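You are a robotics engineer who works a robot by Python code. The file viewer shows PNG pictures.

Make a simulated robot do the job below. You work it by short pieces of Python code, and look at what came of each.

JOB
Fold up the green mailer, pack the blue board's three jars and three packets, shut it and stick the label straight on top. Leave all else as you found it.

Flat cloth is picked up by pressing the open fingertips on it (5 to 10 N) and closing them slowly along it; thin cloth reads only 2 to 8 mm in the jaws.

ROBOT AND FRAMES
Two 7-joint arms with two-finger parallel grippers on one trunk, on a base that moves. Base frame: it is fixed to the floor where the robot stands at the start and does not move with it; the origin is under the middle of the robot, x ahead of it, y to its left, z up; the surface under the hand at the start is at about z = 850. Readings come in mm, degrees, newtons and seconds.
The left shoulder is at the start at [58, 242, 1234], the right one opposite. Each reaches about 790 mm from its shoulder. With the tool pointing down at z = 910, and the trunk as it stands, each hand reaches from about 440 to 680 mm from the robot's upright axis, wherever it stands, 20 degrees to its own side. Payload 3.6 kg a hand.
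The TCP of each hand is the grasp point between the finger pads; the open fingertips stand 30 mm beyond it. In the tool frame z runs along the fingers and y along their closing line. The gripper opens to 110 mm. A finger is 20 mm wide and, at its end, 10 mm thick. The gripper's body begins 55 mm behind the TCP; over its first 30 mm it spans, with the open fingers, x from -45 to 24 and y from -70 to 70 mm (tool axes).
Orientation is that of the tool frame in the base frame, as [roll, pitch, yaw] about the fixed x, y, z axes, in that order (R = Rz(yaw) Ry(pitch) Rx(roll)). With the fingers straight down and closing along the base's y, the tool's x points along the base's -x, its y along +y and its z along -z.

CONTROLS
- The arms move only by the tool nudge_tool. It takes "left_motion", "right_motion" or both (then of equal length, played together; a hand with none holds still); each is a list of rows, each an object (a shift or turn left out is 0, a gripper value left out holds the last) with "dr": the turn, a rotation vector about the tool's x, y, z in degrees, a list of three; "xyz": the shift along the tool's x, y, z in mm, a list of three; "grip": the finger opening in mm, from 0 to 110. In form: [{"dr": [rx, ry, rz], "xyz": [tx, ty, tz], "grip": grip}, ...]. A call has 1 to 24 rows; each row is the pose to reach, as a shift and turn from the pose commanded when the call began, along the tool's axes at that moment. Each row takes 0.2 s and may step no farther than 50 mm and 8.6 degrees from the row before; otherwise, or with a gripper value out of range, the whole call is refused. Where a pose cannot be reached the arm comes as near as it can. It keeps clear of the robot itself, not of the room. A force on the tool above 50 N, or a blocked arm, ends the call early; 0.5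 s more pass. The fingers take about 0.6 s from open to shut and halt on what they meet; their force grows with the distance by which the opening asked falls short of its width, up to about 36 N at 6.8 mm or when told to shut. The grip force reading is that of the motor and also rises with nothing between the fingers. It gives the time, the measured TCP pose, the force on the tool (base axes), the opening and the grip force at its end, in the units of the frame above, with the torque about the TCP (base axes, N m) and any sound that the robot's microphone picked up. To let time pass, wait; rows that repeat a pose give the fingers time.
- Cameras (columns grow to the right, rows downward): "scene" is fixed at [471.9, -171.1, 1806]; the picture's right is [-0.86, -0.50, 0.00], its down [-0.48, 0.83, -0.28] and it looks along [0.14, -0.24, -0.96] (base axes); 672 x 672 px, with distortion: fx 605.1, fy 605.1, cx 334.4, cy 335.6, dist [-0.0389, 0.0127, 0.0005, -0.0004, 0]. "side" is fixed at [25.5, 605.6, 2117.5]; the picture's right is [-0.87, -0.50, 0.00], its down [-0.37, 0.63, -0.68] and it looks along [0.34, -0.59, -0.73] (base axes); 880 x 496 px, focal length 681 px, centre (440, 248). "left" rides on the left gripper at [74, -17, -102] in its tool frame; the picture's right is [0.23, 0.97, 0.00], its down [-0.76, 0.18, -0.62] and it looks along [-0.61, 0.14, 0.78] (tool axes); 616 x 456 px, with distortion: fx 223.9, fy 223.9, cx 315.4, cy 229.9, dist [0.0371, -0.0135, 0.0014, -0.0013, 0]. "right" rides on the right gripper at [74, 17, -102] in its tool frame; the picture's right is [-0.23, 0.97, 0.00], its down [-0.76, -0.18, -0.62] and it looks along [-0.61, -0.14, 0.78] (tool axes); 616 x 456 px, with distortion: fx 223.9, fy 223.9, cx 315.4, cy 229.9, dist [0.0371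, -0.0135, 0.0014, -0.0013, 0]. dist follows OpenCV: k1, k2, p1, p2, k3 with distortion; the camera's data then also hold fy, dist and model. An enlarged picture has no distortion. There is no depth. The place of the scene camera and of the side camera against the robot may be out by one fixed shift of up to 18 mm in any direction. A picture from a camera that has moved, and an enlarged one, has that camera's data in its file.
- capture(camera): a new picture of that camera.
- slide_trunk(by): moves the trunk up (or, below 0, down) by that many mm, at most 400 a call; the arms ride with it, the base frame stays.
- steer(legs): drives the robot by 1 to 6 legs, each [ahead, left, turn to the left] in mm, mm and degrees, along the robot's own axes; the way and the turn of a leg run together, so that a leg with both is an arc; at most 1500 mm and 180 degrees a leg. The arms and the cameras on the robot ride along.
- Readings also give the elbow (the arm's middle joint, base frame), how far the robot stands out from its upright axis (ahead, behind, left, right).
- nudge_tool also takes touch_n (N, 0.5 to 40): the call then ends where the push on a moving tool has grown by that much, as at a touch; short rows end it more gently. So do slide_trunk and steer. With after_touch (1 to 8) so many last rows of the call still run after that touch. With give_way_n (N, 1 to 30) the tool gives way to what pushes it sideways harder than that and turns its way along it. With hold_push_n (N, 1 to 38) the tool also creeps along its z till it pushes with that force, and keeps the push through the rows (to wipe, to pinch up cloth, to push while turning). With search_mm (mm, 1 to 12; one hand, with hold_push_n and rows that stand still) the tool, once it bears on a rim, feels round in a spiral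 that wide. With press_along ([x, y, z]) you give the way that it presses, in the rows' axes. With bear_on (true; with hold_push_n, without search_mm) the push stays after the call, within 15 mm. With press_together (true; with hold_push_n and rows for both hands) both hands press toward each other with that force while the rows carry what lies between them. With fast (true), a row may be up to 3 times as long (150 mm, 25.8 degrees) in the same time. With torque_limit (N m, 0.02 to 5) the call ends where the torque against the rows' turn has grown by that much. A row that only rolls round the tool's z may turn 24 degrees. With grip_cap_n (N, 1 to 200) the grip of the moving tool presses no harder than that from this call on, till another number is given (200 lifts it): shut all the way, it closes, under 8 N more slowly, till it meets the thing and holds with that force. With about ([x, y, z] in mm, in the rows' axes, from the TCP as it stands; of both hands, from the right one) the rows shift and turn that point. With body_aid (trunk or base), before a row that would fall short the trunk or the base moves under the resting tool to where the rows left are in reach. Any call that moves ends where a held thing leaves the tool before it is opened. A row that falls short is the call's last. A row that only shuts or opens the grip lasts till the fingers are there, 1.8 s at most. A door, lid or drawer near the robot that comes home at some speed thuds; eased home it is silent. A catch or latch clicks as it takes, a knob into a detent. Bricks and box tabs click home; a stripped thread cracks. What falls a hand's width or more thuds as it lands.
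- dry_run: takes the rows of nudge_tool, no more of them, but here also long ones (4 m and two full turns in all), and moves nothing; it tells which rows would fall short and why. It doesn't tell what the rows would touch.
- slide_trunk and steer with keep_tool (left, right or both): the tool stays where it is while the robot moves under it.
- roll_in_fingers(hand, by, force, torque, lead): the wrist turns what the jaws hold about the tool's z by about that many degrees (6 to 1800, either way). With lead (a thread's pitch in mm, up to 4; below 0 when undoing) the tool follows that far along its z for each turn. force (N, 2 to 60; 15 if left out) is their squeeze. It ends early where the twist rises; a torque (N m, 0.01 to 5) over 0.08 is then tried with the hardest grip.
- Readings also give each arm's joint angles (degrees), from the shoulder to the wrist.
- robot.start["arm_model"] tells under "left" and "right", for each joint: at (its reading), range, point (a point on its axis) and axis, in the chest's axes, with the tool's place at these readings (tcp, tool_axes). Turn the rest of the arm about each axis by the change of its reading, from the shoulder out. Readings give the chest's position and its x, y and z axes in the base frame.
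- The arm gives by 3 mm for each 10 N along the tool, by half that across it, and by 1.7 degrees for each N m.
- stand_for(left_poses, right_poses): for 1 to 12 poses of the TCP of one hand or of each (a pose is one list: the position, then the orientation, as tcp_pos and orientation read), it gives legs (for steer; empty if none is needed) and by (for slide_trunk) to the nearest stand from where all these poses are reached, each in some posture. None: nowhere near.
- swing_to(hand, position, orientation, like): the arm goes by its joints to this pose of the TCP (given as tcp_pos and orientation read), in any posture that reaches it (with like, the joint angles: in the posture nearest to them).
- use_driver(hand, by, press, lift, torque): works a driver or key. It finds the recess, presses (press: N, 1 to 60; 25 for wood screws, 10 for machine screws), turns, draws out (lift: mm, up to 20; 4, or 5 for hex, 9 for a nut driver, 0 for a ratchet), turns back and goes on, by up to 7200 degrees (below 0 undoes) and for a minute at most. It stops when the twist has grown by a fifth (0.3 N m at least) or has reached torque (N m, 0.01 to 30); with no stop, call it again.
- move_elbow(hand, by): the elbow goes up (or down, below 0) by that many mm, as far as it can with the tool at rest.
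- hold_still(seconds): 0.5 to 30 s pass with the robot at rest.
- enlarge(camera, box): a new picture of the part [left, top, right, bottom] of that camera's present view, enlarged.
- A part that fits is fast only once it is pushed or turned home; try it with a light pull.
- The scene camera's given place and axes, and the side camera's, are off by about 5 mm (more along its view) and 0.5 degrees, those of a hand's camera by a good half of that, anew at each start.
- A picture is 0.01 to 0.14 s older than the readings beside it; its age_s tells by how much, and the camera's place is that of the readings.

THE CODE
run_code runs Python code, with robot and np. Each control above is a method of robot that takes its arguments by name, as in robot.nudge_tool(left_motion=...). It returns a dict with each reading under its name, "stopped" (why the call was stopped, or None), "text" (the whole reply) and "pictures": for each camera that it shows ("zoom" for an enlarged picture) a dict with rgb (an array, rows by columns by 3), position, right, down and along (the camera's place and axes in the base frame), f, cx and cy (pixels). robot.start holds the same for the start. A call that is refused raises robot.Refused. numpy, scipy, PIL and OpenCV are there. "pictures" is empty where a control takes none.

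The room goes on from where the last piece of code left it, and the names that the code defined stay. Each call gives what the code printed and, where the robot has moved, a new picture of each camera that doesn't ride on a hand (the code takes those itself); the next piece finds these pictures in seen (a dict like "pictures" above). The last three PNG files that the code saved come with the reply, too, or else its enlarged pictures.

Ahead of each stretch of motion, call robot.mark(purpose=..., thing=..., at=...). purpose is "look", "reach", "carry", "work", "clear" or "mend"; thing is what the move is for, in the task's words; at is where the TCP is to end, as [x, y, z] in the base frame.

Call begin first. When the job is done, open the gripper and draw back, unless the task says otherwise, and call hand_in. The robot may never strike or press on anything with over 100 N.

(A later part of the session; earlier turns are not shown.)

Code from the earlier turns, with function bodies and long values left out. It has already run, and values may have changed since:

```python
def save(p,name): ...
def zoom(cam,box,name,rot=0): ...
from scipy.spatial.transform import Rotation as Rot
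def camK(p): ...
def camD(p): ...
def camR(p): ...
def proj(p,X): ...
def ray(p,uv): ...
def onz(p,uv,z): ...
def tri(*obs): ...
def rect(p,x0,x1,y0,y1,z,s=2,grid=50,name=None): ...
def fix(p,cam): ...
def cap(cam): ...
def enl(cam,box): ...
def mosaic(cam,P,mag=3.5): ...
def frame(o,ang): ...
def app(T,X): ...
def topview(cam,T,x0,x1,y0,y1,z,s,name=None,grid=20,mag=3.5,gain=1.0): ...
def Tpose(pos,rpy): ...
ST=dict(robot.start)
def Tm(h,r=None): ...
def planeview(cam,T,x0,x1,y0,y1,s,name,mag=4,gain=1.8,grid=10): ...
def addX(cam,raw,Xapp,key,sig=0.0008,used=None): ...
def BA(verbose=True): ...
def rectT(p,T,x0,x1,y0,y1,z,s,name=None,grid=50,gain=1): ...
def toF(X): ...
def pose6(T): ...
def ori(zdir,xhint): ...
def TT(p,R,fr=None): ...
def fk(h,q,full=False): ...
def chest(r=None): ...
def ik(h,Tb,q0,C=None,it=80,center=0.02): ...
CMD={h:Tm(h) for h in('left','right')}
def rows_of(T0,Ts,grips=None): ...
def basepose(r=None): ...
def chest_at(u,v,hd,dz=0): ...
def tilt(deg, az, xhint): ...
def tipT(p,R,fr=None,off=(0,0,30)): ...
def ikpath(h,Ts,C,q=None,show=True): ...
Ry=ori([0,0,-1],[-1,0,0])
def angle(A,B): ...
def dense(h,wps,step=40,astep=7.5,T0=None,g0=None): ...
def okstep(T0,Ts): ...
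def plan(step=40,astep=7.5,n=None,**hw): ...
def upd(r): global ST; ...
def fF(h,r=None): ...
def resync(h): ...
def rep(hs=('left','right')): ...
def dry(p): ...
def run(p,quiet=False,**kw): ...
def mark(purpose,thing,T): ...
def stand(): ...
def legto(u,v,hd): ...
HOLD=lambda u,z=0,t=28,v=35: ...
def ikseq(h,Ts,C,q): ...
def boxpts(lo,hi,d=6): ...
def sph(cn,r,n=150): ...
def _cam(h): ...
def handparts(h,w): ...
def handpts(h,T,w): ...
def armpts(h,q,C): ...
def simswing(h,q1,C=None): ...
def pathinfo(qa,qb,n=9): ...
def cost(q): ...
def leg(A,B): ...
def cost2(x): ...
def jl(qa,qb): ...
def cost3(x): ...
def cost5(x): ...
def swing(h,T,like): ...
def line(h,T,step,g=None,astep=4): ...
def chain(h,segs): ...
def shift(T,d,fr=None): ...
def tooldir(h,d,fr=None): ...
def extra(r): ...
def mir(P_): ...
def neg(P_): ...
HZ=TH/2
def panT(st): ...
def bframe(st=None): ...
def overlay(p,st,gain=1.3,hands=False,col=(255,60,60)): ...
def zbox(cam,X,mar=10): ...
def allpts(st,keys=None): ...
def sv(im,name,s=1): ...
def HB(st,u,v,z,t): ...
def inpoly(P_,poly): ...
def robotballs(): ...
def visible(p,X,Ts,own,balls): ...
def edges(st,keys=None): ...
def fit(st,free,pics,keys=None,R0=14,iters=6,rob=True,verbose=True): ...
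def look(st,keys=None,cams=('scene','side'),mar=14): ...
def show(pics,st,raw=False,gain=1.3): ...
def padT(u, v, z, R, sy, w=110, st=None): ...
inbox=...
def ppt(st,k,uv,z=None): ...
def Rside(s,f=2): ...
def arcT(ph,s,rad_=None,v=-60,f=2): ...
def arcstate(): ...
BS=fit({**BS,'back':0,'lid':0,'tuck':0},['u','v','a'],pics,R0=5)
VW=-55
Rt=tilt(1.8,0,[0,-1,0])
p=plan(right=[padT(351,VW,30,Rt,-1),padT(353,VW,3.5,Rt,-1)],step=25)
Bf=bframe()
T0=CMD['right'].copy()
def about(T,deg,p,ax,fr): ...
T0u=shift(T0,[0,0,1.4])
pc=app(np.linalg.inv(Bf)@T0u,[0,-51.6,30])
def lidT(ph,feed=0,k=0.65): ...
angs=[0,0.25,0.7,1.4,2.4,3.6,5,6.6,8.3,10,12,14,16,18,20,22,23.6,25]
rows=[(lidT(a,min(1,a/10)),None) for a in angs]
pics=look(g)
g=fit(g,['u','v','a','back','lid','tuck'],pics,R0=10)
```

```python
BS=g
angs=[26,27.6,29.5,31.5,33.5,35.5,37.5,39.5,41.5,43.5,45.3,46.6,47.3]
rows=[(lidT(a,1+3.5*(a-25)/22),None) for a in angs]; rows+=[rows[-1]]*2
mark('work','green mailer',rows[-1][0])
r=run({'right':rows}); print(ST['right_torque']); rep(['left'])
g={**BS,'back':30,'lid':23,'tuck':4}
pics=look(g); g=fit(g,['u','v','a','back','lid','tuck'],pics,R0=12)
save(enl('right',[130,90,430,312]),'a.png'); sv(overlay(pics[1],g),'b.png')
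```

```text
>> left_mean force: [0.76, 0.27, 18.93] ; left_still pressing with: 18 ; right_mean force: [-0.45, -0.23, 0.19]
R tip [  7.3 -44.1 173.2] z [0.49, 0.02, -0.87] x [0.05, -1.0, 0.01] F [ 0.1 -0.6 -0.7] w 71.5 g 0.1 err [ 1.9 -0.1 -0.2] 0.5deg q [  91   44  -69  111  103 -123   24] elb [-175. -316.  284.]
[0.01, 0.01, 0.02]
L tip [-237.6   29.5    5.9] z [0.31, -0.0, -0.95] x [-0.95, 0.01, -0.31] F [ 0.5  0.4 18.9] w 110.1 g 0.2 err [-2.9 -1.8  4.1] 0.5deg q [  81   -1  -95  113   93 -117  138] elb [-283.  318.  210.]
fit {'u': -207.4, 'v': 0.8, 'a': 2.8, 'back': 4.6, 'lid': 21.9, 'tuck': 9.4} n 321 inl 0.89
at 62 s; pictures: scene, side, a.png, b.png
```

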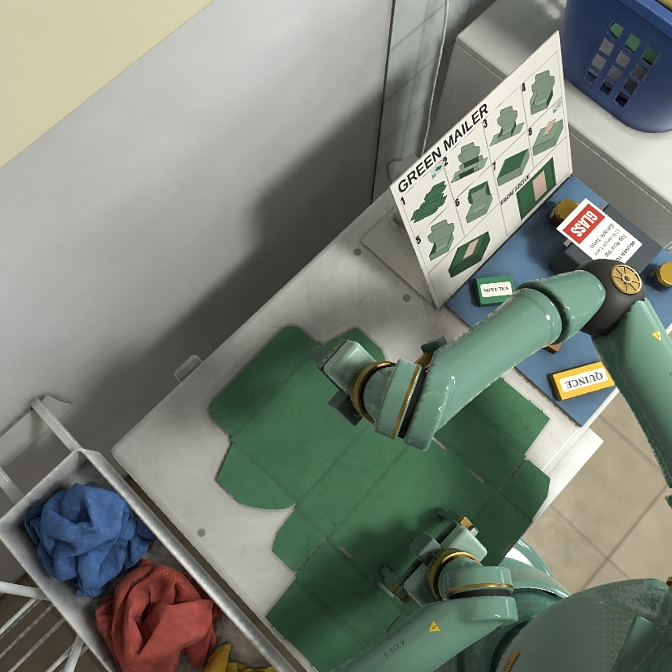

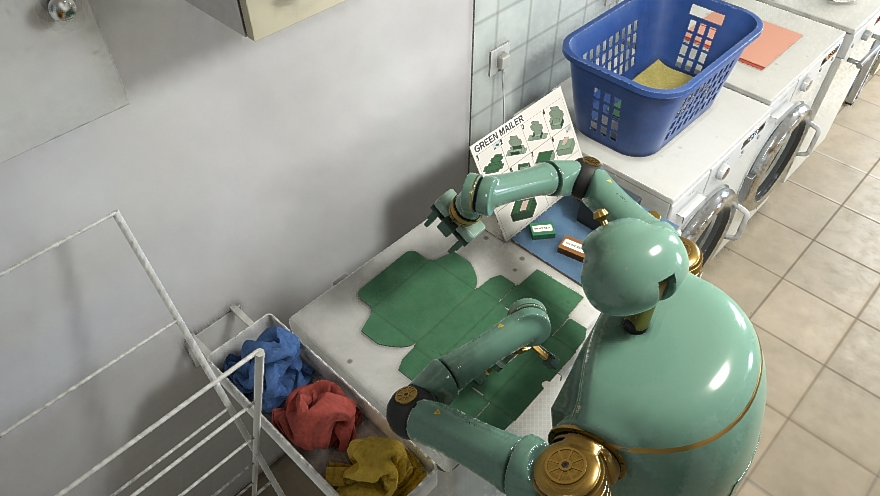

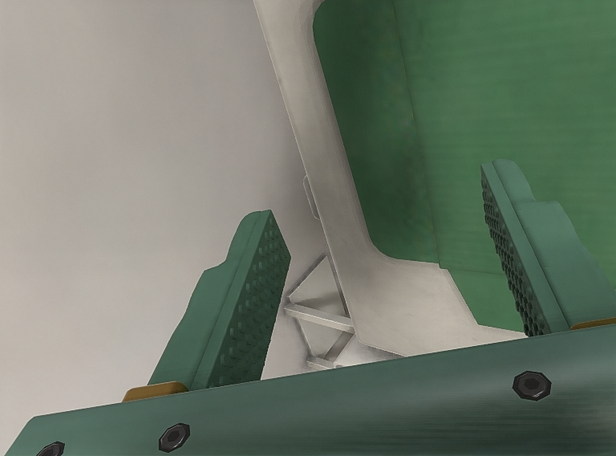

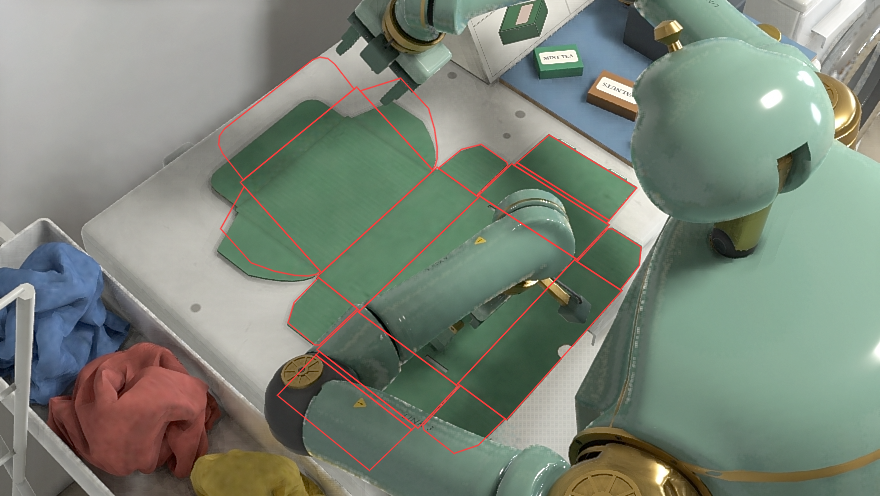

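```python
g={**BS,'back':0,'lid':0,'tuck':6}
pics=look(g,['back','lid','tuck','fL','fR'])+[cap('right')]
g=fit(g,['u','v','a','back','lid','tuck'],pics,R0=8)
for p_ in pics: fit(g,['back','lid','tuck'],[p_],R0=5)
print(ppt(g,'tuck',(348.8,-60)),ppt(g,'tuck',(286.4,-60)))
show(pics,g,raw=True)
```

```text
fit {'u': -207.3, 'v': 1.0, 'a': 3.0, 'back': 2.0, 'lid': 0.1, 'tuck': -2.8} n 267 inl 0.95
fit {'back': 7.7, 'lid': -8.4, 'tuck': -0.6} n 82 inl 0.88
fit {'back': 1.9, 'lid': -0.2, 'tuck': -2.4} n 135 inl 0.99
fit {'back': 3.6, 'lid': -1.9, 'tuck': -1.2} n 54 inl 0.94
[348.7 -60.    8.3] [286.3 -60.    9.1]
at 62 s; pictures: a.png, b.png, c.png
```

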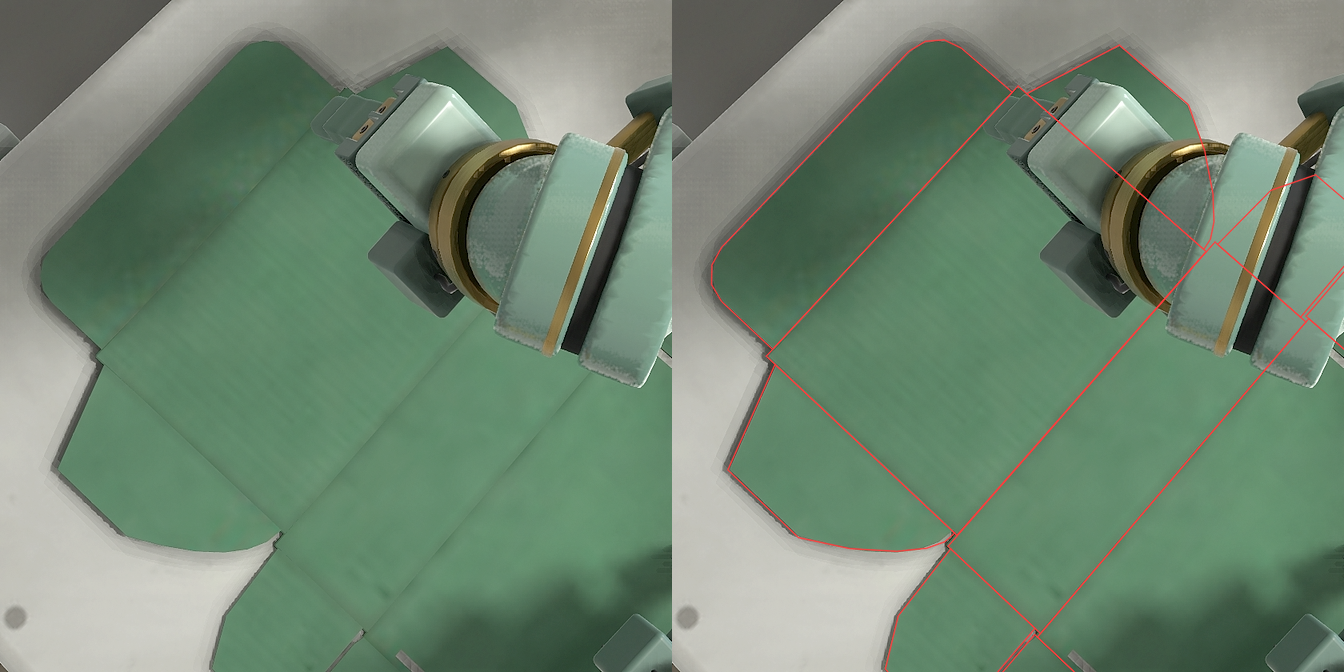

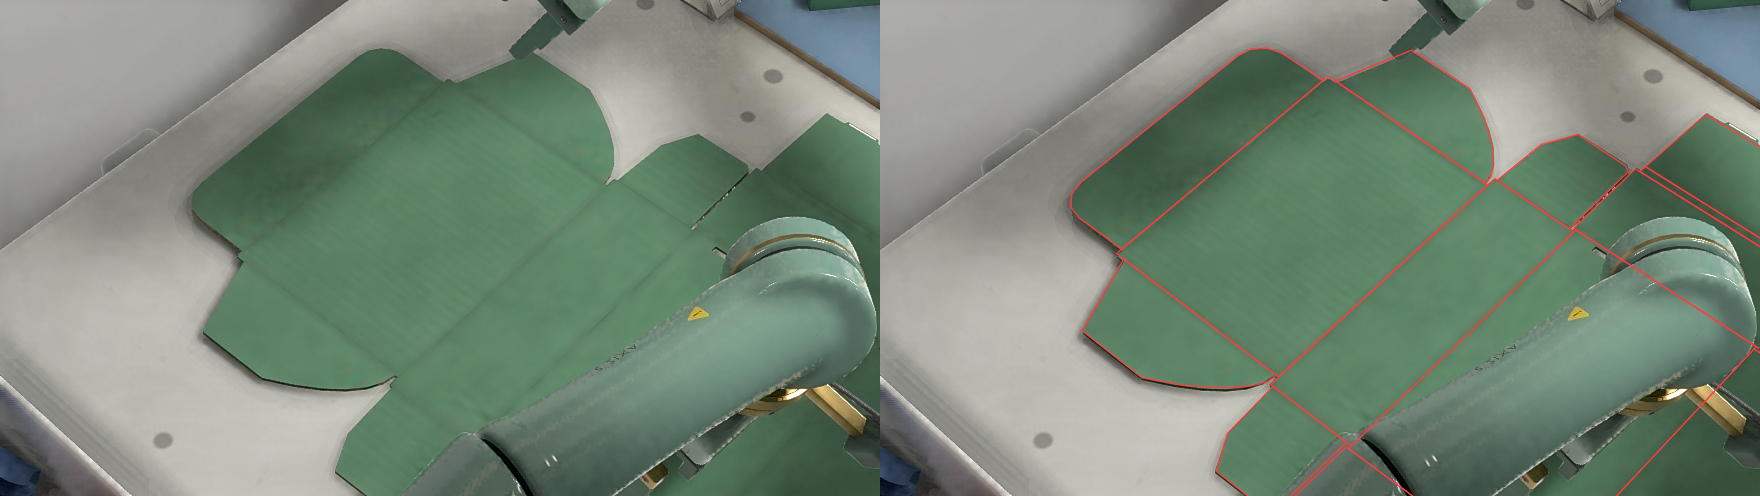

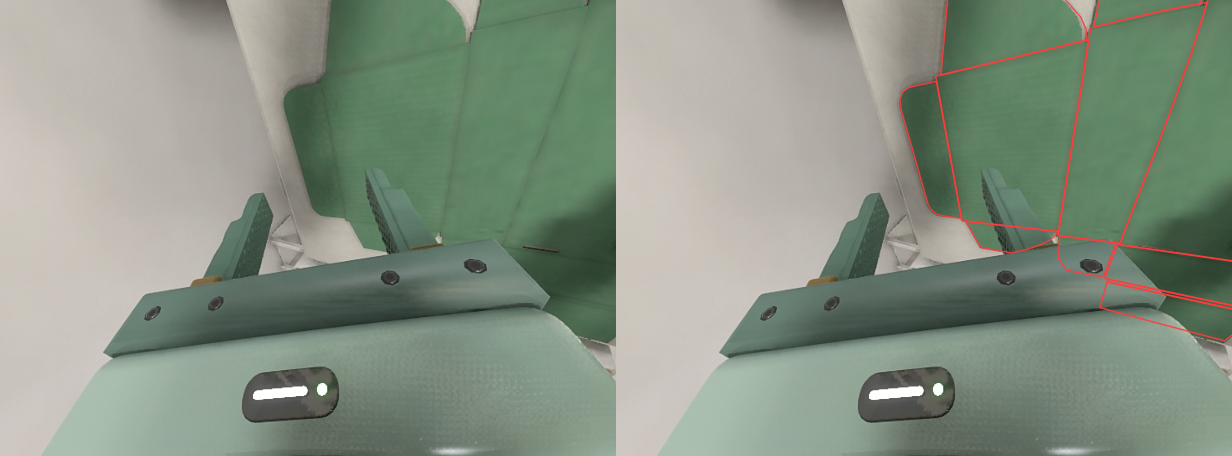

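```python
BS=g; Bf=bframe(); VW=-58
Rt=tilt(4.2,0,[0,-1,0])
mark('mend','green mailer',padT(350,VW,1.5,Rt,-1))
p=plan(right=[(padT(347,VW,45,tilt(1,0,[0,-1,0]),-1),110),(padT(351.5,VW,16,Rt,-1),110),(padT(351,VW,1.7,Rt,-1),110)],step=25); r=dry(p)
if 'fall short' not in r['text']:
    run(p,grip_cap_n=200)
    print(inbox('right',[[0,-55,30],[0,55,30]]),ST['right_torque'])
    save(enl('right',[130,90,430,312]),'a.png')
    pics=look(g,['back','lid','tuck','fL','fR'],cams=('side',)); fit(g,['back','lid','tuck'],pics,R0=5); sv(pics[0]['rgb'],'b.png')
```

```text
dry(8 rows): every row is in reach
  >> left_still pressing with: 18
R tip [ 92.3 -39.7   5.9] z [-0.08, -0.0, -1.0] x [0.05, -1.0, -0.0] F [ 0.4  0.  -0.1] w 110.1 g 0.0 err [1.1 1.7 0.2] 0.6deg q [  85   14  -65   32  104 -114  -26] elb [-153. -159.  245.]
[[351.8 -56.6   1.4]
 [242.2 -56.   10.4]] [-0.01, -0.04, -0.02]
fit {'back': 1.8, 'lid': -0.1, 'tuck': -2.1} n 125 inl 0.99
at 65 s; pictures: scene, side, a.png, b.png
```

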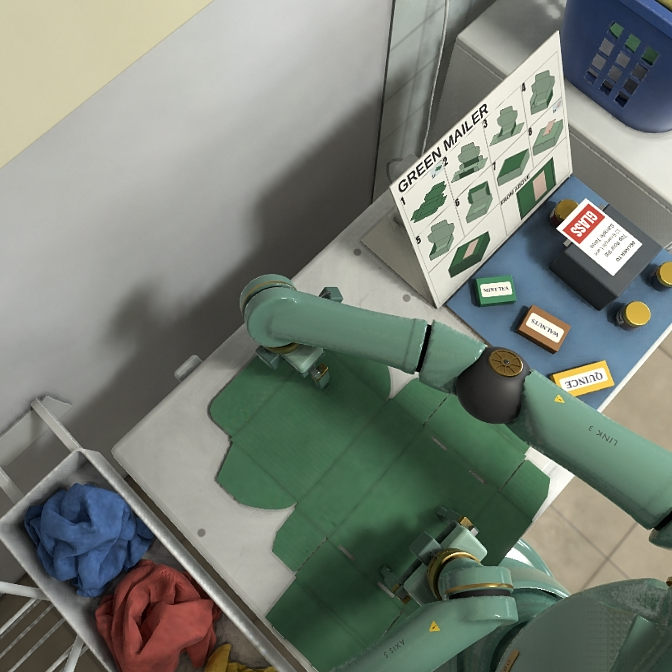

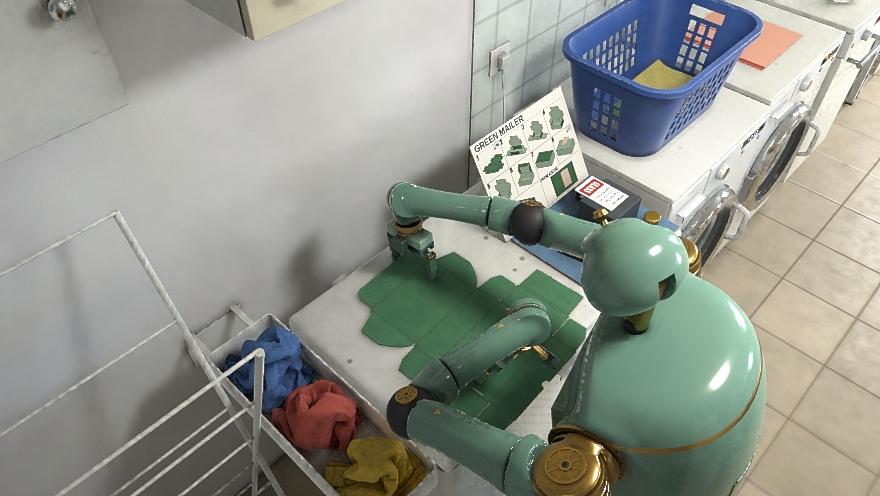

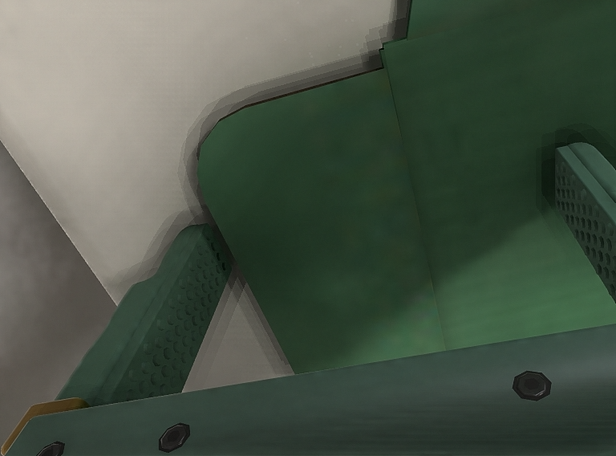

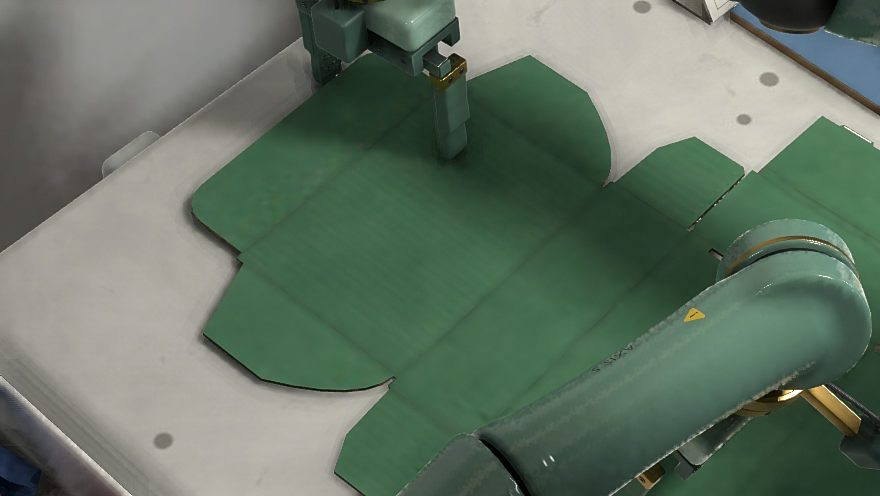

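```python
mark('work','green mailer',CMD['right'])
r=run({'right':[(CMD['right'],91.)]},grip_cap_n=5)
w0=ST['right_width']; T0=CMD['right'].copy()
pc=app(np.linalg.inv(Bf)@T0,[0,-w0/2,23.5]); print(pc,w0)
hc=np.array([pc[0]-275.7,pc[1],HZ]); ph0=np.degrees(np.arctan2(pc[2]-HZ,275.7))
def lidT2(ph,feed,side,lean=0):
    T=about(T0,side,pc,[1,0,0],Bf); T=about(T,-lean,pc,[0,1,0],Bf); r_=275.8-feed
    return shift(T,hc+[r_*np.cos(np.radians(ph)),0,r_*np.sin(np.radians(ph))]-pc,Bf)
angs=np.array([2,2.7,3.8,5.3,7.2,9.5,12,15,18,21.5,25,29,33,37.5,42,46.5,51,56,61,66,71,75.5,79,81])
rows=[(lidT2(a,np.interp(a,[1.5,10,30,50,81],[0,0.7,3.5,6,12]),np.interp(a,[45,81],[0,16]),np.interp(a,[45,81],[0,4])),None) for a in angs]
print(ph0); dry({'right':rows})
save(enl('right',[130,130,330,278]),'a.png')
```

```text
>> left_mean force: [-1.0, 0.77, 18.87] ; left_still pressing with: 18 ; right_mean force: [2.29, -0.65, 0.15]
R tip [ 93.7 -40.5   6. ] z [-0.08, -0.0, -1.0] x [0.04, -1.0, -0.0] F [ 7.1 -0.9  0. ] w 93.0 g 3.3 err [2.4 0.9 0.3] 0.6deg q [  85   13  -65   31  104 -113  -26] elb [-151. -158.  244.]
[343.  -58.    8.8] 93.0
1.5385462643908383
dry(24 rows): every row is in reach
at 66 s; pictures: scene, side, a.png
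```

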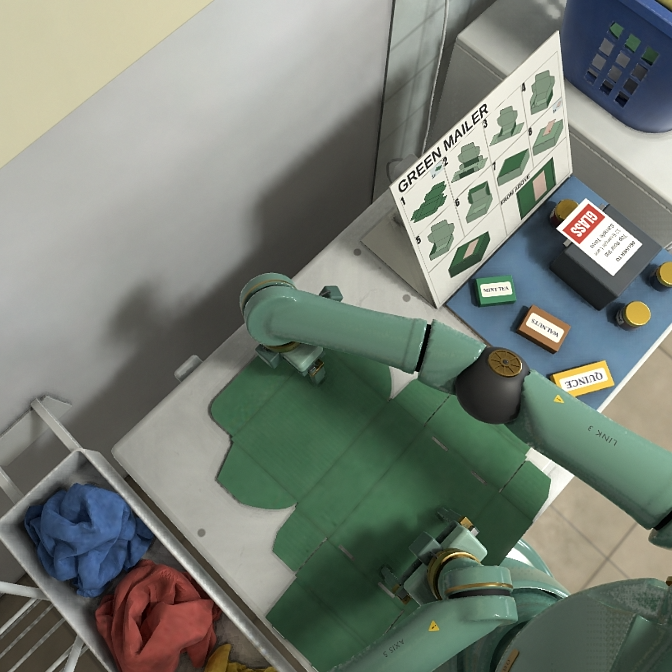

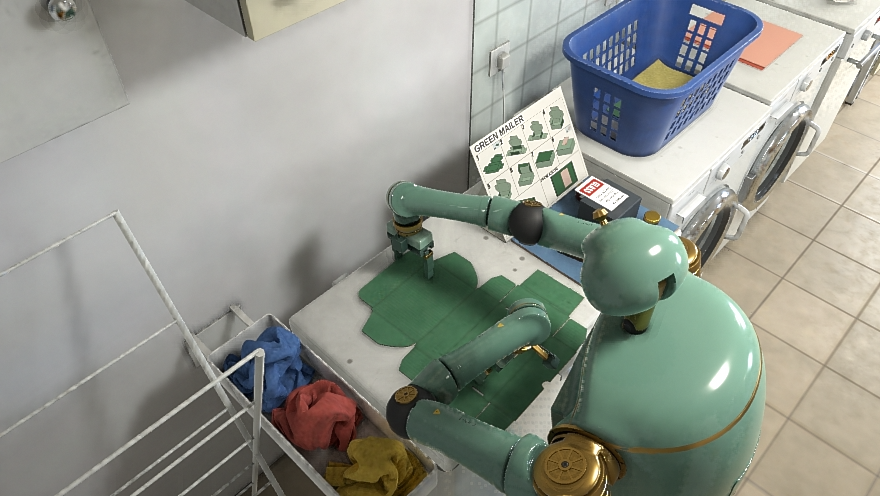

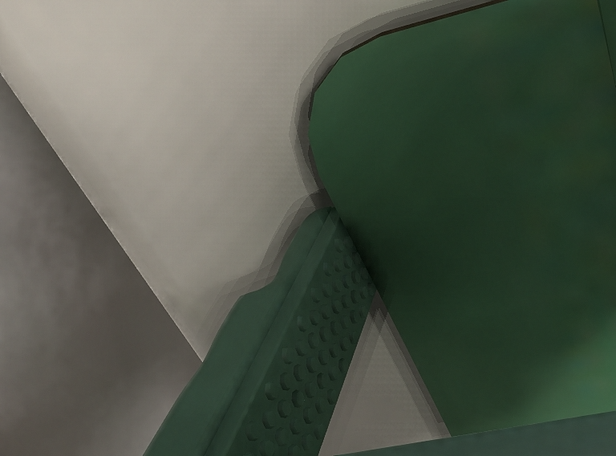

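```python
mark('work','green mailer',rows[-1][0])
r=run({'right':rows}); print(ST['right_torque']); rep(['left'])
pics=[zbox('scene',allpts({**BS,'back':60,'lid':25})),zbox('side',allpts({**BS,'back':60,'lid':25})),cap('right')]
for p_,n in zip(pics,'abc'): save(p_,n+'.png')
```

```text
>> left_still pressing with: 18
R tip [-139.5  -51.7  257.5] z [-0.03, 0.27, -0.96] x [0.06, -0.96, -0.27] F [ 0.8 -1.  -1.6] w 91.0 g 0.3 err [3.  1.1 1.8] 0.5deg q [ 104   53  -64  116  153 -123   32] elb [-197. -362.  339.]
[0.01, -0.02, -0.04]
L tip [-238.6   28.7    5.2] z [0.3, -0.0, -0.95] x [-0.95, 0.01, -0.3] F [-3.   2.2 19.1] w 110.1 g 0.1 err [-3.8 -2.7  3.4] 0.8deg q [  81   -1  -95  113   93 -117  137] elb [-281.  319.  211.]
at 71 s; pictures: scene, side, a.png, b.png, c.png
```

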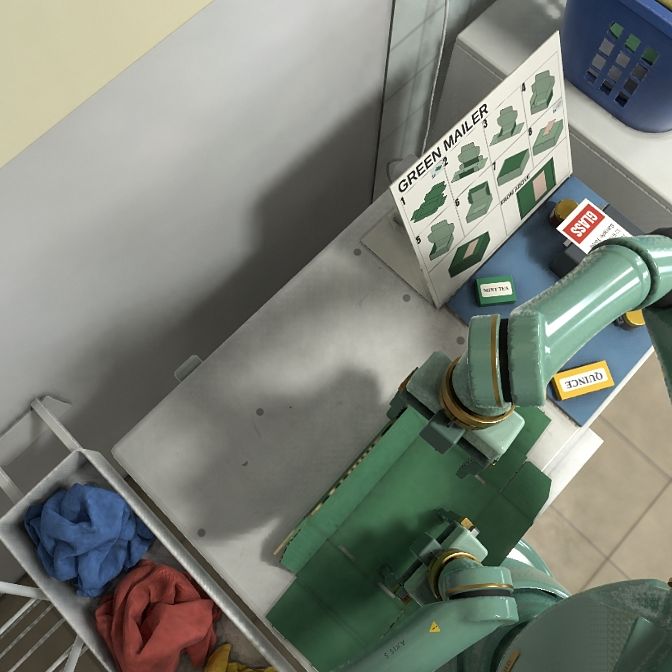

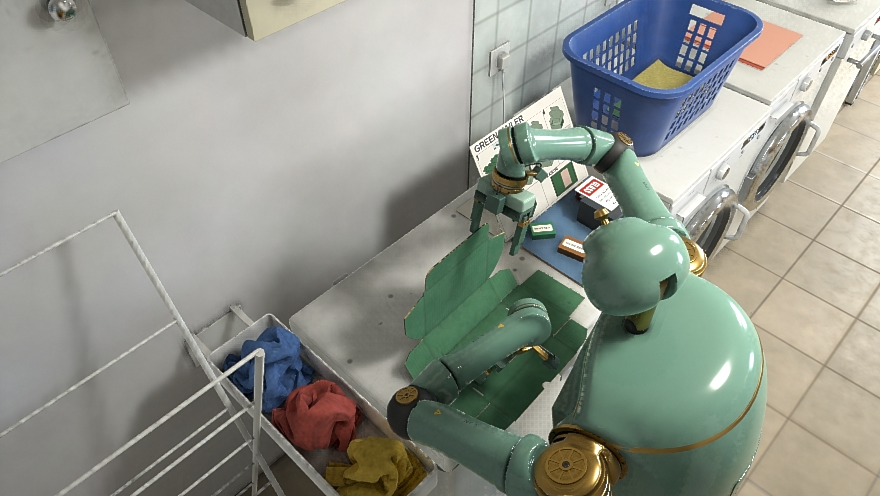

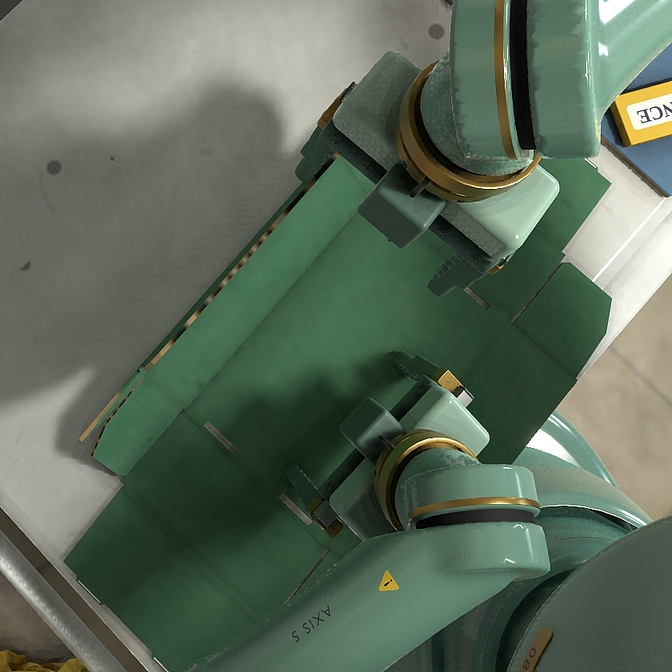

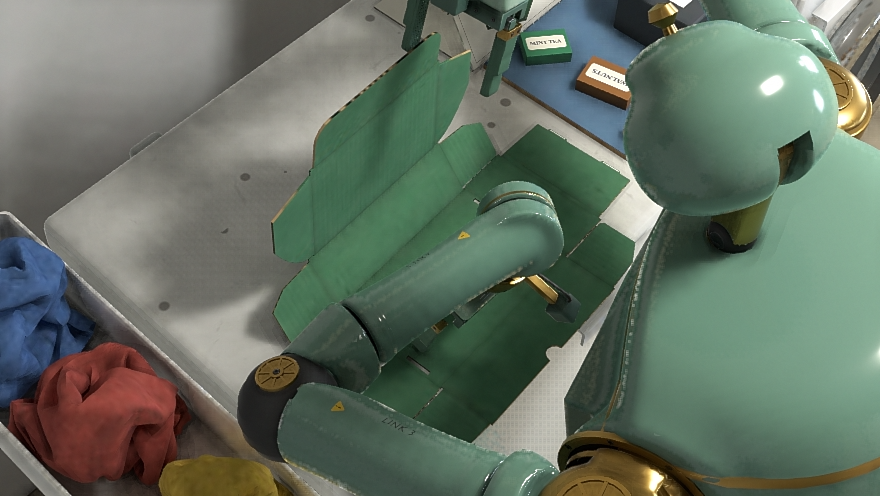

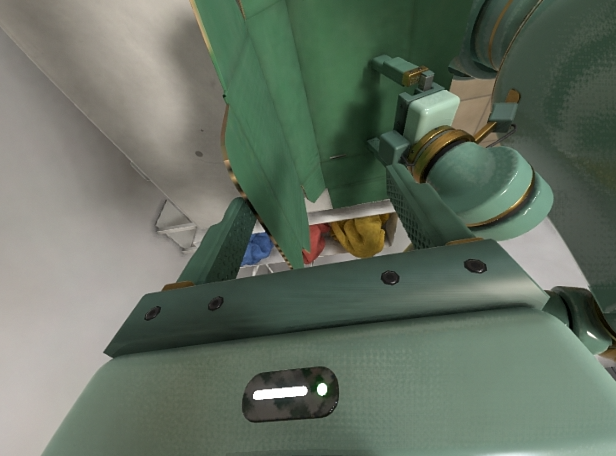

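```python
g=fit({**BS,'back':62,'lid':22,'tuck':3},['u','v','a','back','lid','tuck'],pics,R0=12)
g=fit(g,['u','v','a','back','lid','tuck'],pics,R0=5)
print(ppt(g,'tuck',(348.8,-60)),inbox('right',[0,-45.5,30],g))
show(pics,g)
```

```text
fit {'u': -208.5, 'v': 1.0, 'a': 2.6, 'back': 54.5, 'lid': 34.4, 'tuck': 5.2} n 698 inl 0.94
fit {'u': -208.5, 'v': 1.0, 'a': 2.6, 'back': 54.5, 'lid': 34.4, 'tuck': 5.2} n 698 inl 0.93
[111.  -60.  264.3] [112.  -54.8 257.2]
at 71 s; pictures: a.png, b.png, c.png
```

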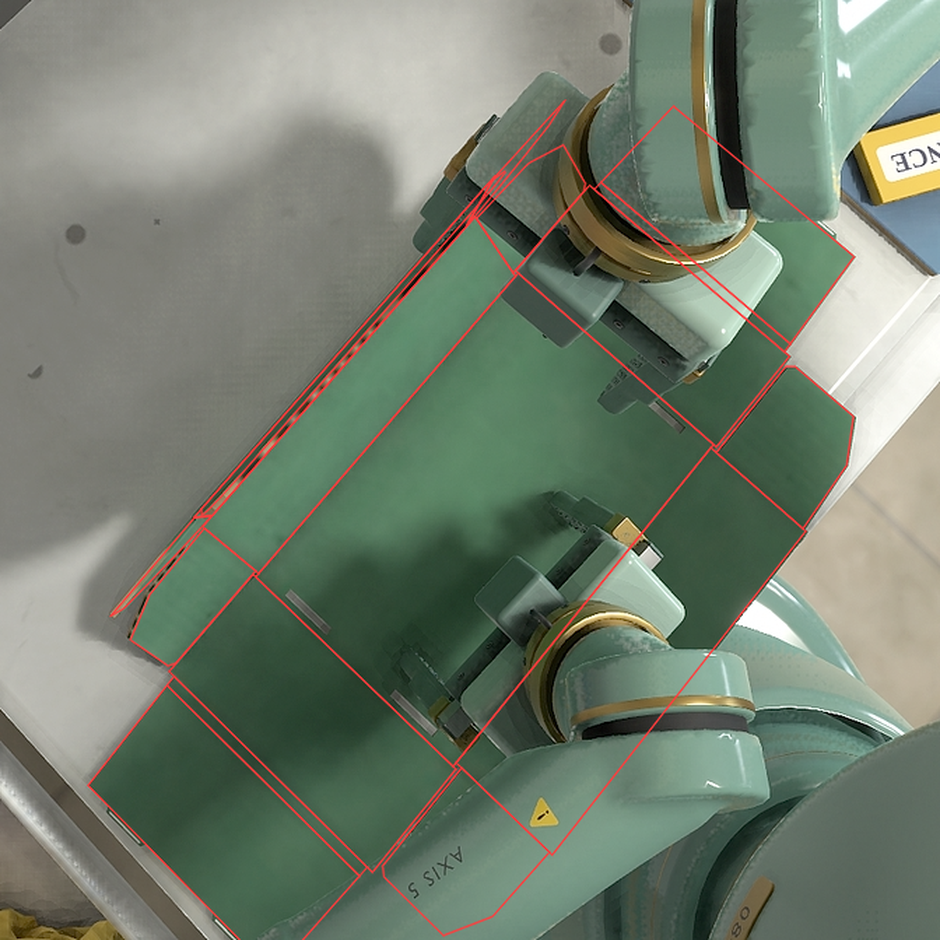

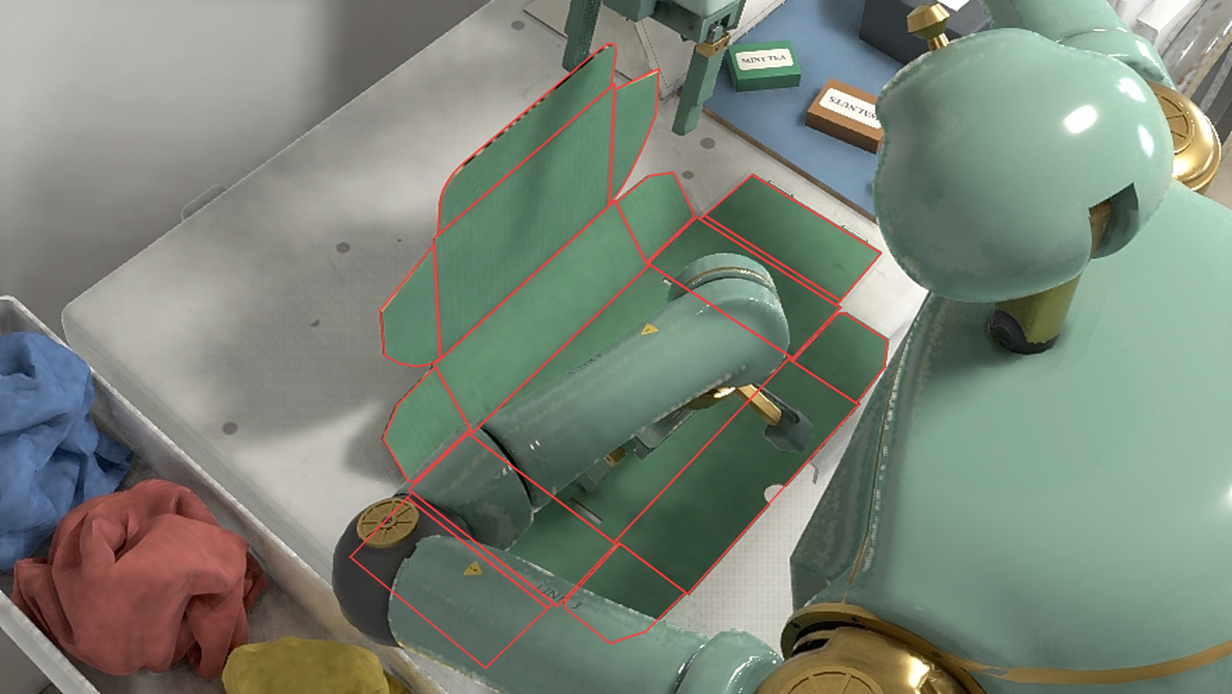

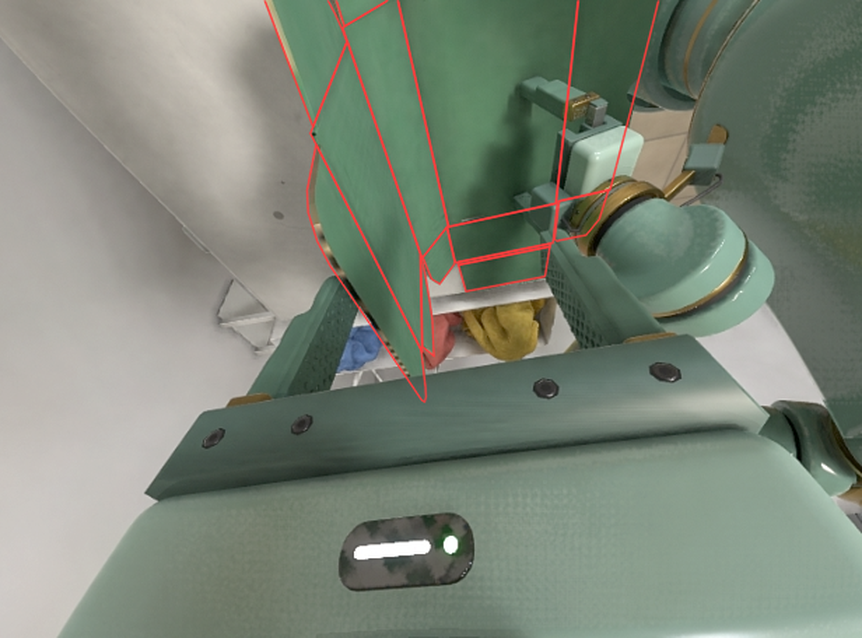

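```python
BS=g; Bf=bframe()
def lidpose(beta,lam,s,v,tau=35,n=0,st=None):
    b,l=np.radians(beta),np.radians(lam); d=np.array([np.cos(l),0,np.sin(l)]); nn=np.array([-np.sin(l),0,np.cos(l)])
    p=np.array([73+68.3*np.cos(b),v,HZ+68.3*np.sin(b)])+s*d+n*nn; t=np.radians(tau)
    return tipT(p,ori(np.array([0,1,0])*np.cos(t)-d*np.sin(t),-d),bframe(st))
def Rs(s,f=0): return Rot.from_rotvec([np.radians(s),0,0]).as_matrix()@tilt(f,0,[0,-1,0])
seqR=[padT(-15,-58,243,Rs(20),-1,30),lidpose(60,72,110,-190),lidpose(60,72,60,-104),lidpose(110,90,60,-104),lidpose(110,65,60,-104),tipT([-60,-200,150],Rs(20),Bf),padT(-143,-60,-4,Rs(0),1),tipT([0,-205,0],Ry,Bf),tipT([0,-90,10],Ry,Bf)]
seqL=[Tm('left'),tipT([0,60,3],tilt(25,90,[-1,0,0]),Bf),tipT([0,205,0],Ry,Bf)]
for nm,C_ in (('now',chest()),('B',chest_at(-640,0,2)),('B2',chest_at(-660,10,3))):
    print(nm); qR,_=ik('right',Tm('right'),ST['right_joint angles'],C_,300); ikpath('right',seqR,C_,qR)
    qL,_=ik('left',Tm('left'),ST['left_joint angles'],C_,300); ikpath('left',seqL,C_,qL)
```

```text
now
   right e=0.0 [  97   60  -53  138  153 -115   43] elbow [-223. -393.  323.] d=268
   right e=0.1 [  43   59  -11   86  162 -125   -5] elbow [-281. -414.  192.] d=480
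   right e=0.0 [ 54  66 -45  97 153 -88 -27] elbow [-277. -427.  225.] d=443
   right e=0.2 [ 55  89 -58 125 146 -54 -53] elbow [-349. -480.  303.] d=332
   right e=0.0 [ 46  72 -40 106 156 -85 -22] elbow [-302. -446.  234.] d=409
   right e=29.7 [ 70 110 -54 143 139 -84 -17] elbow [-446. -495.  371.] d=247
   right e=22.6 [  68   47  -86  143  103 -120   59] elbow [-213. -340.  194.] d=247
   right e=0.0 [ 59  80 -69 137 102 -98  99] elbow [-317. -463.  270.] d=276
   right e=0.0 [  71   56  -78  135  108 -113  126] elbow [-226. -378.  226.] d=285
   left e=0.0 [  81   -1  -95  112   93 -117  137] elbow [-284.  318.  211.] d=384
   left e=0.0 [  62   16  -70  108   97 -101  101] elbow [-351.  400.  133.] d=400
   left e=0.0 [  78   28  -84  113  109 -114  110] elbow [-345.  466.  212.] d=379
B
   right e=0.2 [  71   29  -47  118  137 -136   41] elbow [-300. -360.  283.] d=360
   right e=0.0 [  66   23  -23   43  142 -138  -17] elbow [-300. -342.  264.] d=580
   right e=0.2 [  56   15  -18   55  127 -127  -18] elbow [-318. -303.  210.] d=560
   right e=0.0 [  33   18   -8   96  120 -123  -17] elbow [-406. -327.  133.] d=447
   right e=0.0 [  49   21  -22   70  136 -127   -5] elbow [-347. -333.  186.] d=526
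   right e=0.0 [  39   51  -26  128  129 -129   12] elbow [-428. -469.  226.] d=318
   right e=0.0 [  43   23  -65  116   95 -135   34] elbow [-380. -332.  154.] d=369
   right e=0.0 [  37   35  -42  106   95 -132   93] elbow [-409. -397.  168.] d=408
   right e=0.0 [  48   22  -56  102   97 -133  108] elbow [-358. -328.  173.] d=425
   left e=0.0 [  68   17  -93  109   77 -108  125] elbow [-324.  317.  237.] d=395
   left e=0.0 [ 61  33 -78 101  92 -76  85] elbow [-366.  399.  231.] d=426
   left e=0.0 [ 70  43 -87 106  97 -97  94] elbow [-374.  443.  277.] d=409
B2
   right e=0.2 [  71   31  -45  115  138 -136   37] elbow [-318. -355.  284.] d=372
   right e=0.1 [  74   22  -26   26  141 -138  -25] elbow [-298. -317.  301.] d=598
   right e=0.2 [  61   18  -24   45  130 -124  -25] elbow [-320. -297.  235.] d=576
   right e=0.0 [  36   25  -13   91  122 -114  -24] elbow [-411. -344.  153.] d=463
   right e=0.0 [  53   24  -27   63  139 -124  -11] elbow [-351. -329.  205.] d=542
   right e=0.0 [  41   54  -27  124  128 -124    6] elbow [-442. -467.  242.] d=335
   right e=0.0 [  45   26  -65  114   95 -131   30] elbow [-389. -332.  165.] d=376
   right e=0.0 [  40   38  -43  102   95 -127   88] elbow [-415. -393.  181.] d=421
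   right e=0.0 [  50   25  -57   99   96 -129  104] elbow [-366. -325.  184.] d=435
   left e=0.0 [  67   14  -91  103   77 -107  120] elbow [-346.  315.  234.] d=418
   left e=0.0 [ 60  28 -75  95  94 -80  82] elbow [-383.  389.  222.] d=450
   left e=0.0 [ 69  38 -85 100  98 -99  92] elbow [-387.  436.  268.] d=432
at 71 s; pictures: none, as the robot has not moved
```

```python
mark('work','green mailer',Tm('right'))
lg=legto(-640,0,2); print(lg)
r=robot.steer(legs=[lg],keep_tool='both'); upd(r); extra(r); print(stand()); rep()
if not r.get('stopped') and fF('left')[2]>8:
    r=robot.slide_trunk(by=70,keep_tool='both'); upd(r); extra(r); print(toF(ST['chest position'])); rep()
pics=look(BS)+[cap('right')]; g=fit(BS,['u','v','a','back','lid','tuck'],pics,R0=8); show(pics[1:],g)
```

```text
[-50.8, -13.4, -12.2]
  >> left_still pressing with: 18
[-642.9    8.1    2.1]
L tip [-238.3   28.9    5.2] z [0.3, -0.0, -0.95] x [-0.95, 0.01, -0.3] F [-2.5 -1.7 16.7] w 109.7 g 0.1 err [-3.4 -2.5  3.4] 0.6deg q [  82   16  -93  118   93 -115  137] elb [-283.  319.  219.]
R tip [-139.7  -51.6  257.7] z [-0.03, 0.28, -0.96] x [0.07, -0.96, -0.28] F [ 1.7 -0.8  0.4] w 91.0 g 0.4 err [2.8 1.1 1.9] 0.4deg q [ 104   27  -66   90  146 -126   20] elb [-258. -339.  343.]
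  >> left_still pressing with: 18
[-602.2    7.9  383.6]
L tip [-238.3   28.9    5.2] z [0.3, -0.0, -0.95] x [-0.95, 0.01, -0.3] F [-4.4 -2.8 18.6] w 109.7 g 0.0 err [-3.3 -2.4  3.4] 0.8deg q [  71   16  -95  109   79 -106  126] elb [-321.  321.  245.]
R tip [-139.9  -51.2  257.4] z [-0.03, 0.28, -0.96] x [0.07, -0.96, -0.28] F [2.  0.1 0.1] w 91.0 g 0.3 err [2.6 1.5 1.6] 0.4deg q [  91   27  -66   90  135 -121   13] elb [-279. -338.  364.]
fit {'u': -208.2, 'v': 1.0, 'a': 2.6, 'back': 55.9, 'lid': 33.3, 'tuck': 2.5} n 604 inl 0.95
at 75 s; pictures: scene, side, a.png, b.png
```

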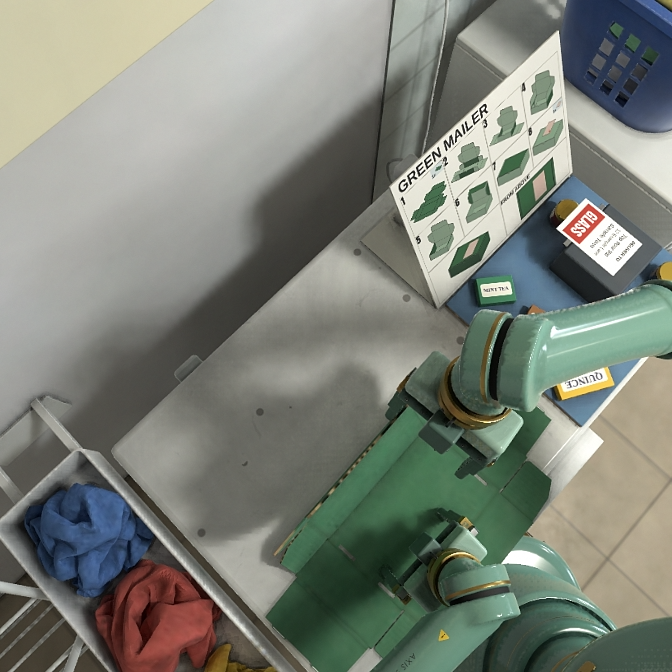

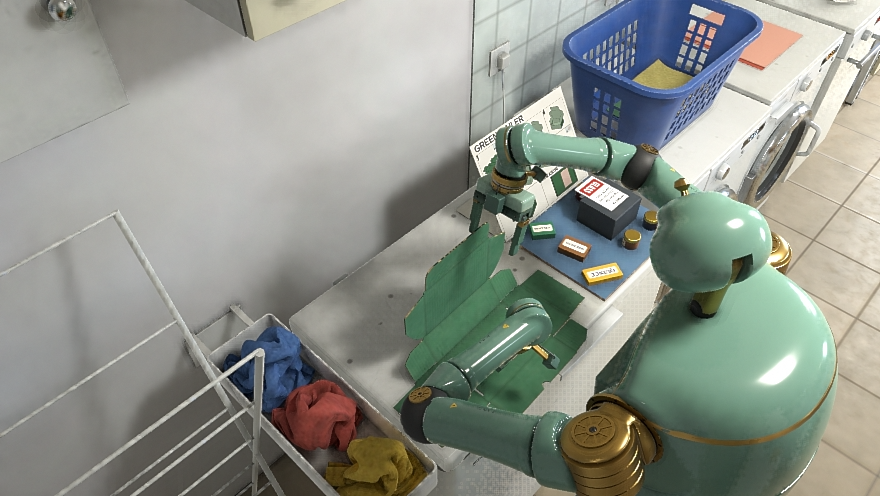

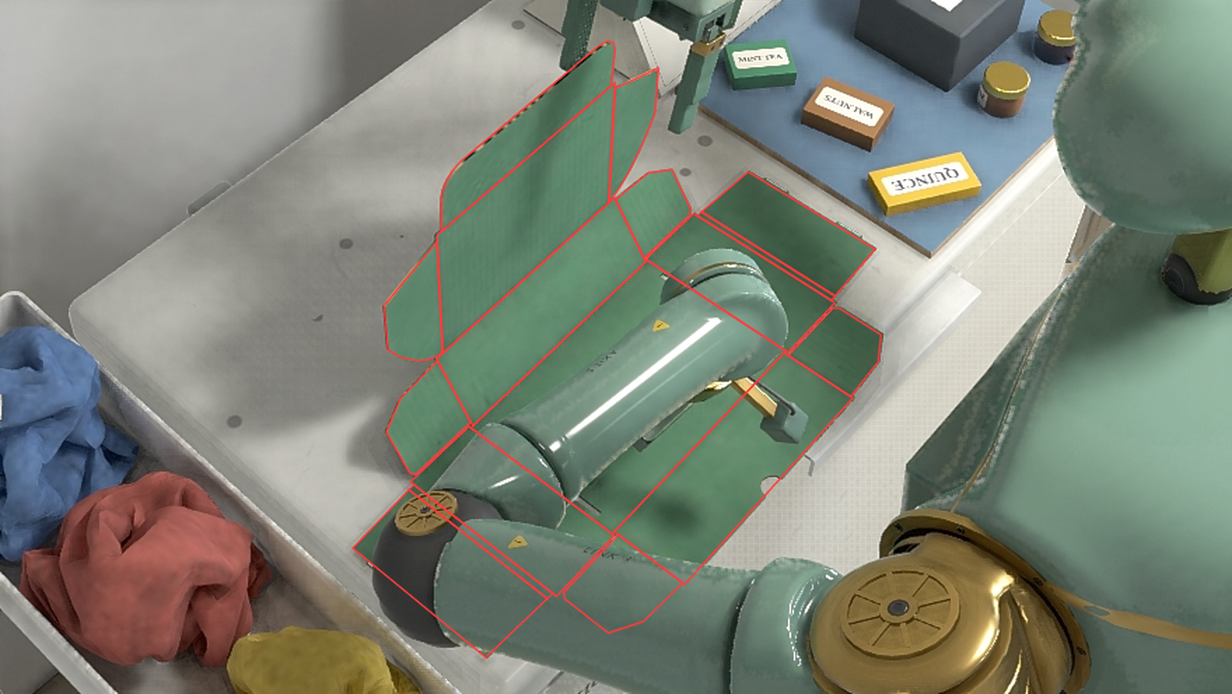

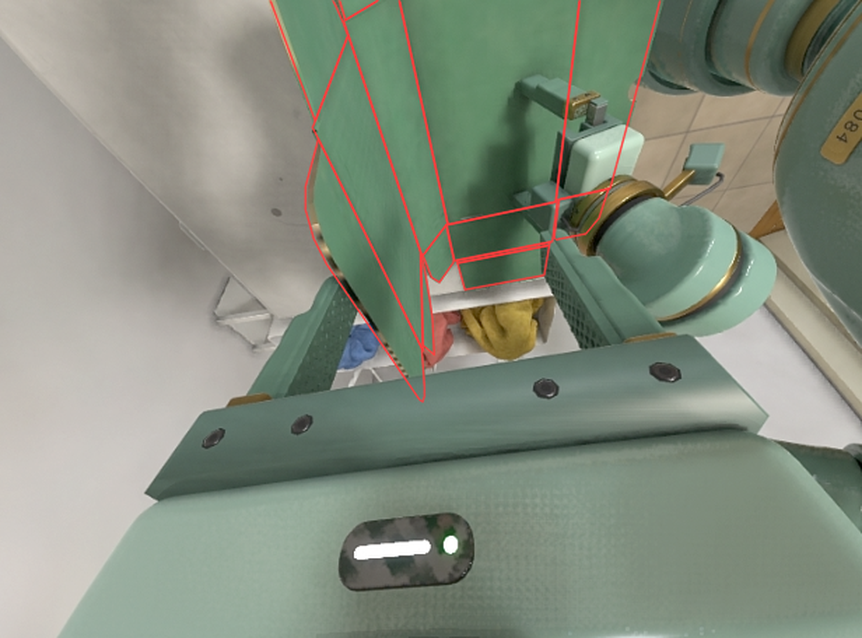

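```python
BS=g; Bf=bframe()
pc=app(np.linalg.inv(Bf)@CMD['right'],[0,-45.5,30]); rr=np.hypot(pc[0]-73,pc[2]-HZ); a0=np.degrees(np.arctan2(pc[2]-HZ,pc[0]-73)); print(pc,rr,a0)
def arc3(a,w,r_=None,f=0):
    r_=r_ or rr; return (padT(73+r_*np.cos(np.radians(a)),pc[1],HZ+r_*np.sin(np.radians(a)),Rs(16,f),-1,w),w)
rows=[arc3(a,w) for a,w in zip([83,86,90,94,98,102,105,107,108],[88,80,70,60,52,46,42,40,40])]
back=[arc3(a,w,r_,f) for a,w,r_,f in zip([106,101,94,86,78,71,65,61,59],[40,44,50,58,66,74,80,84,84],[rr]*4+[rr+1]*5,[0,0,0,0,2,4,6,8,9])]
r=dry({'right':rows+back})
if 'fall short' not in r['text']:
    mark('work','green mailer',rows[-1][0])
    r=run({'right':rows},grip_cap_n=200); rep(['left'])
    g={**BS,'back':82}; pics=look(g)+[cap('right')]; g=fit(g,['u','v','a','back','lid','tuck'],pics,R0=10); show(pics[1:],g)
```

```text
[108.8 -55.5 255.7] 256.81307176550763 81.98336254072484
dry(18 rows): every row is in reach
  >> left_still pressing with: 18
R tip [-228.2  -52.2  246.9] z [-0.02, 0.28, -0.96] x [0.04, -0.96, -0.28] F [1.1 0.2 0.5] w 39.9 g 0.2 err [3.9 3.4 1.2] 0.3deg q [  89   34  -67  114  134 -116   27] elb [-294. -375.  360.]
L tip [-238.2   29.     5.2] z [0.3, -0.0, -0.95] x [-0.95, 0.01, -0.3] F [-3.3 -2.7 17.8] w 109.7 g 0.1 err [-3.3 -2.4  3.4] 0.6deg q [  70   16  -95  108   78 -105  126] elb [-321.  318.  246.]
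fit {'u': -207.9, 'v': 0.9, 'a': 2.6, 'back': 80.2, 'lid': 34.7, 'tuck': 3.8} n 512 inl 0.90
at 78 s; pictures: scene, side, a.png, b.png
```

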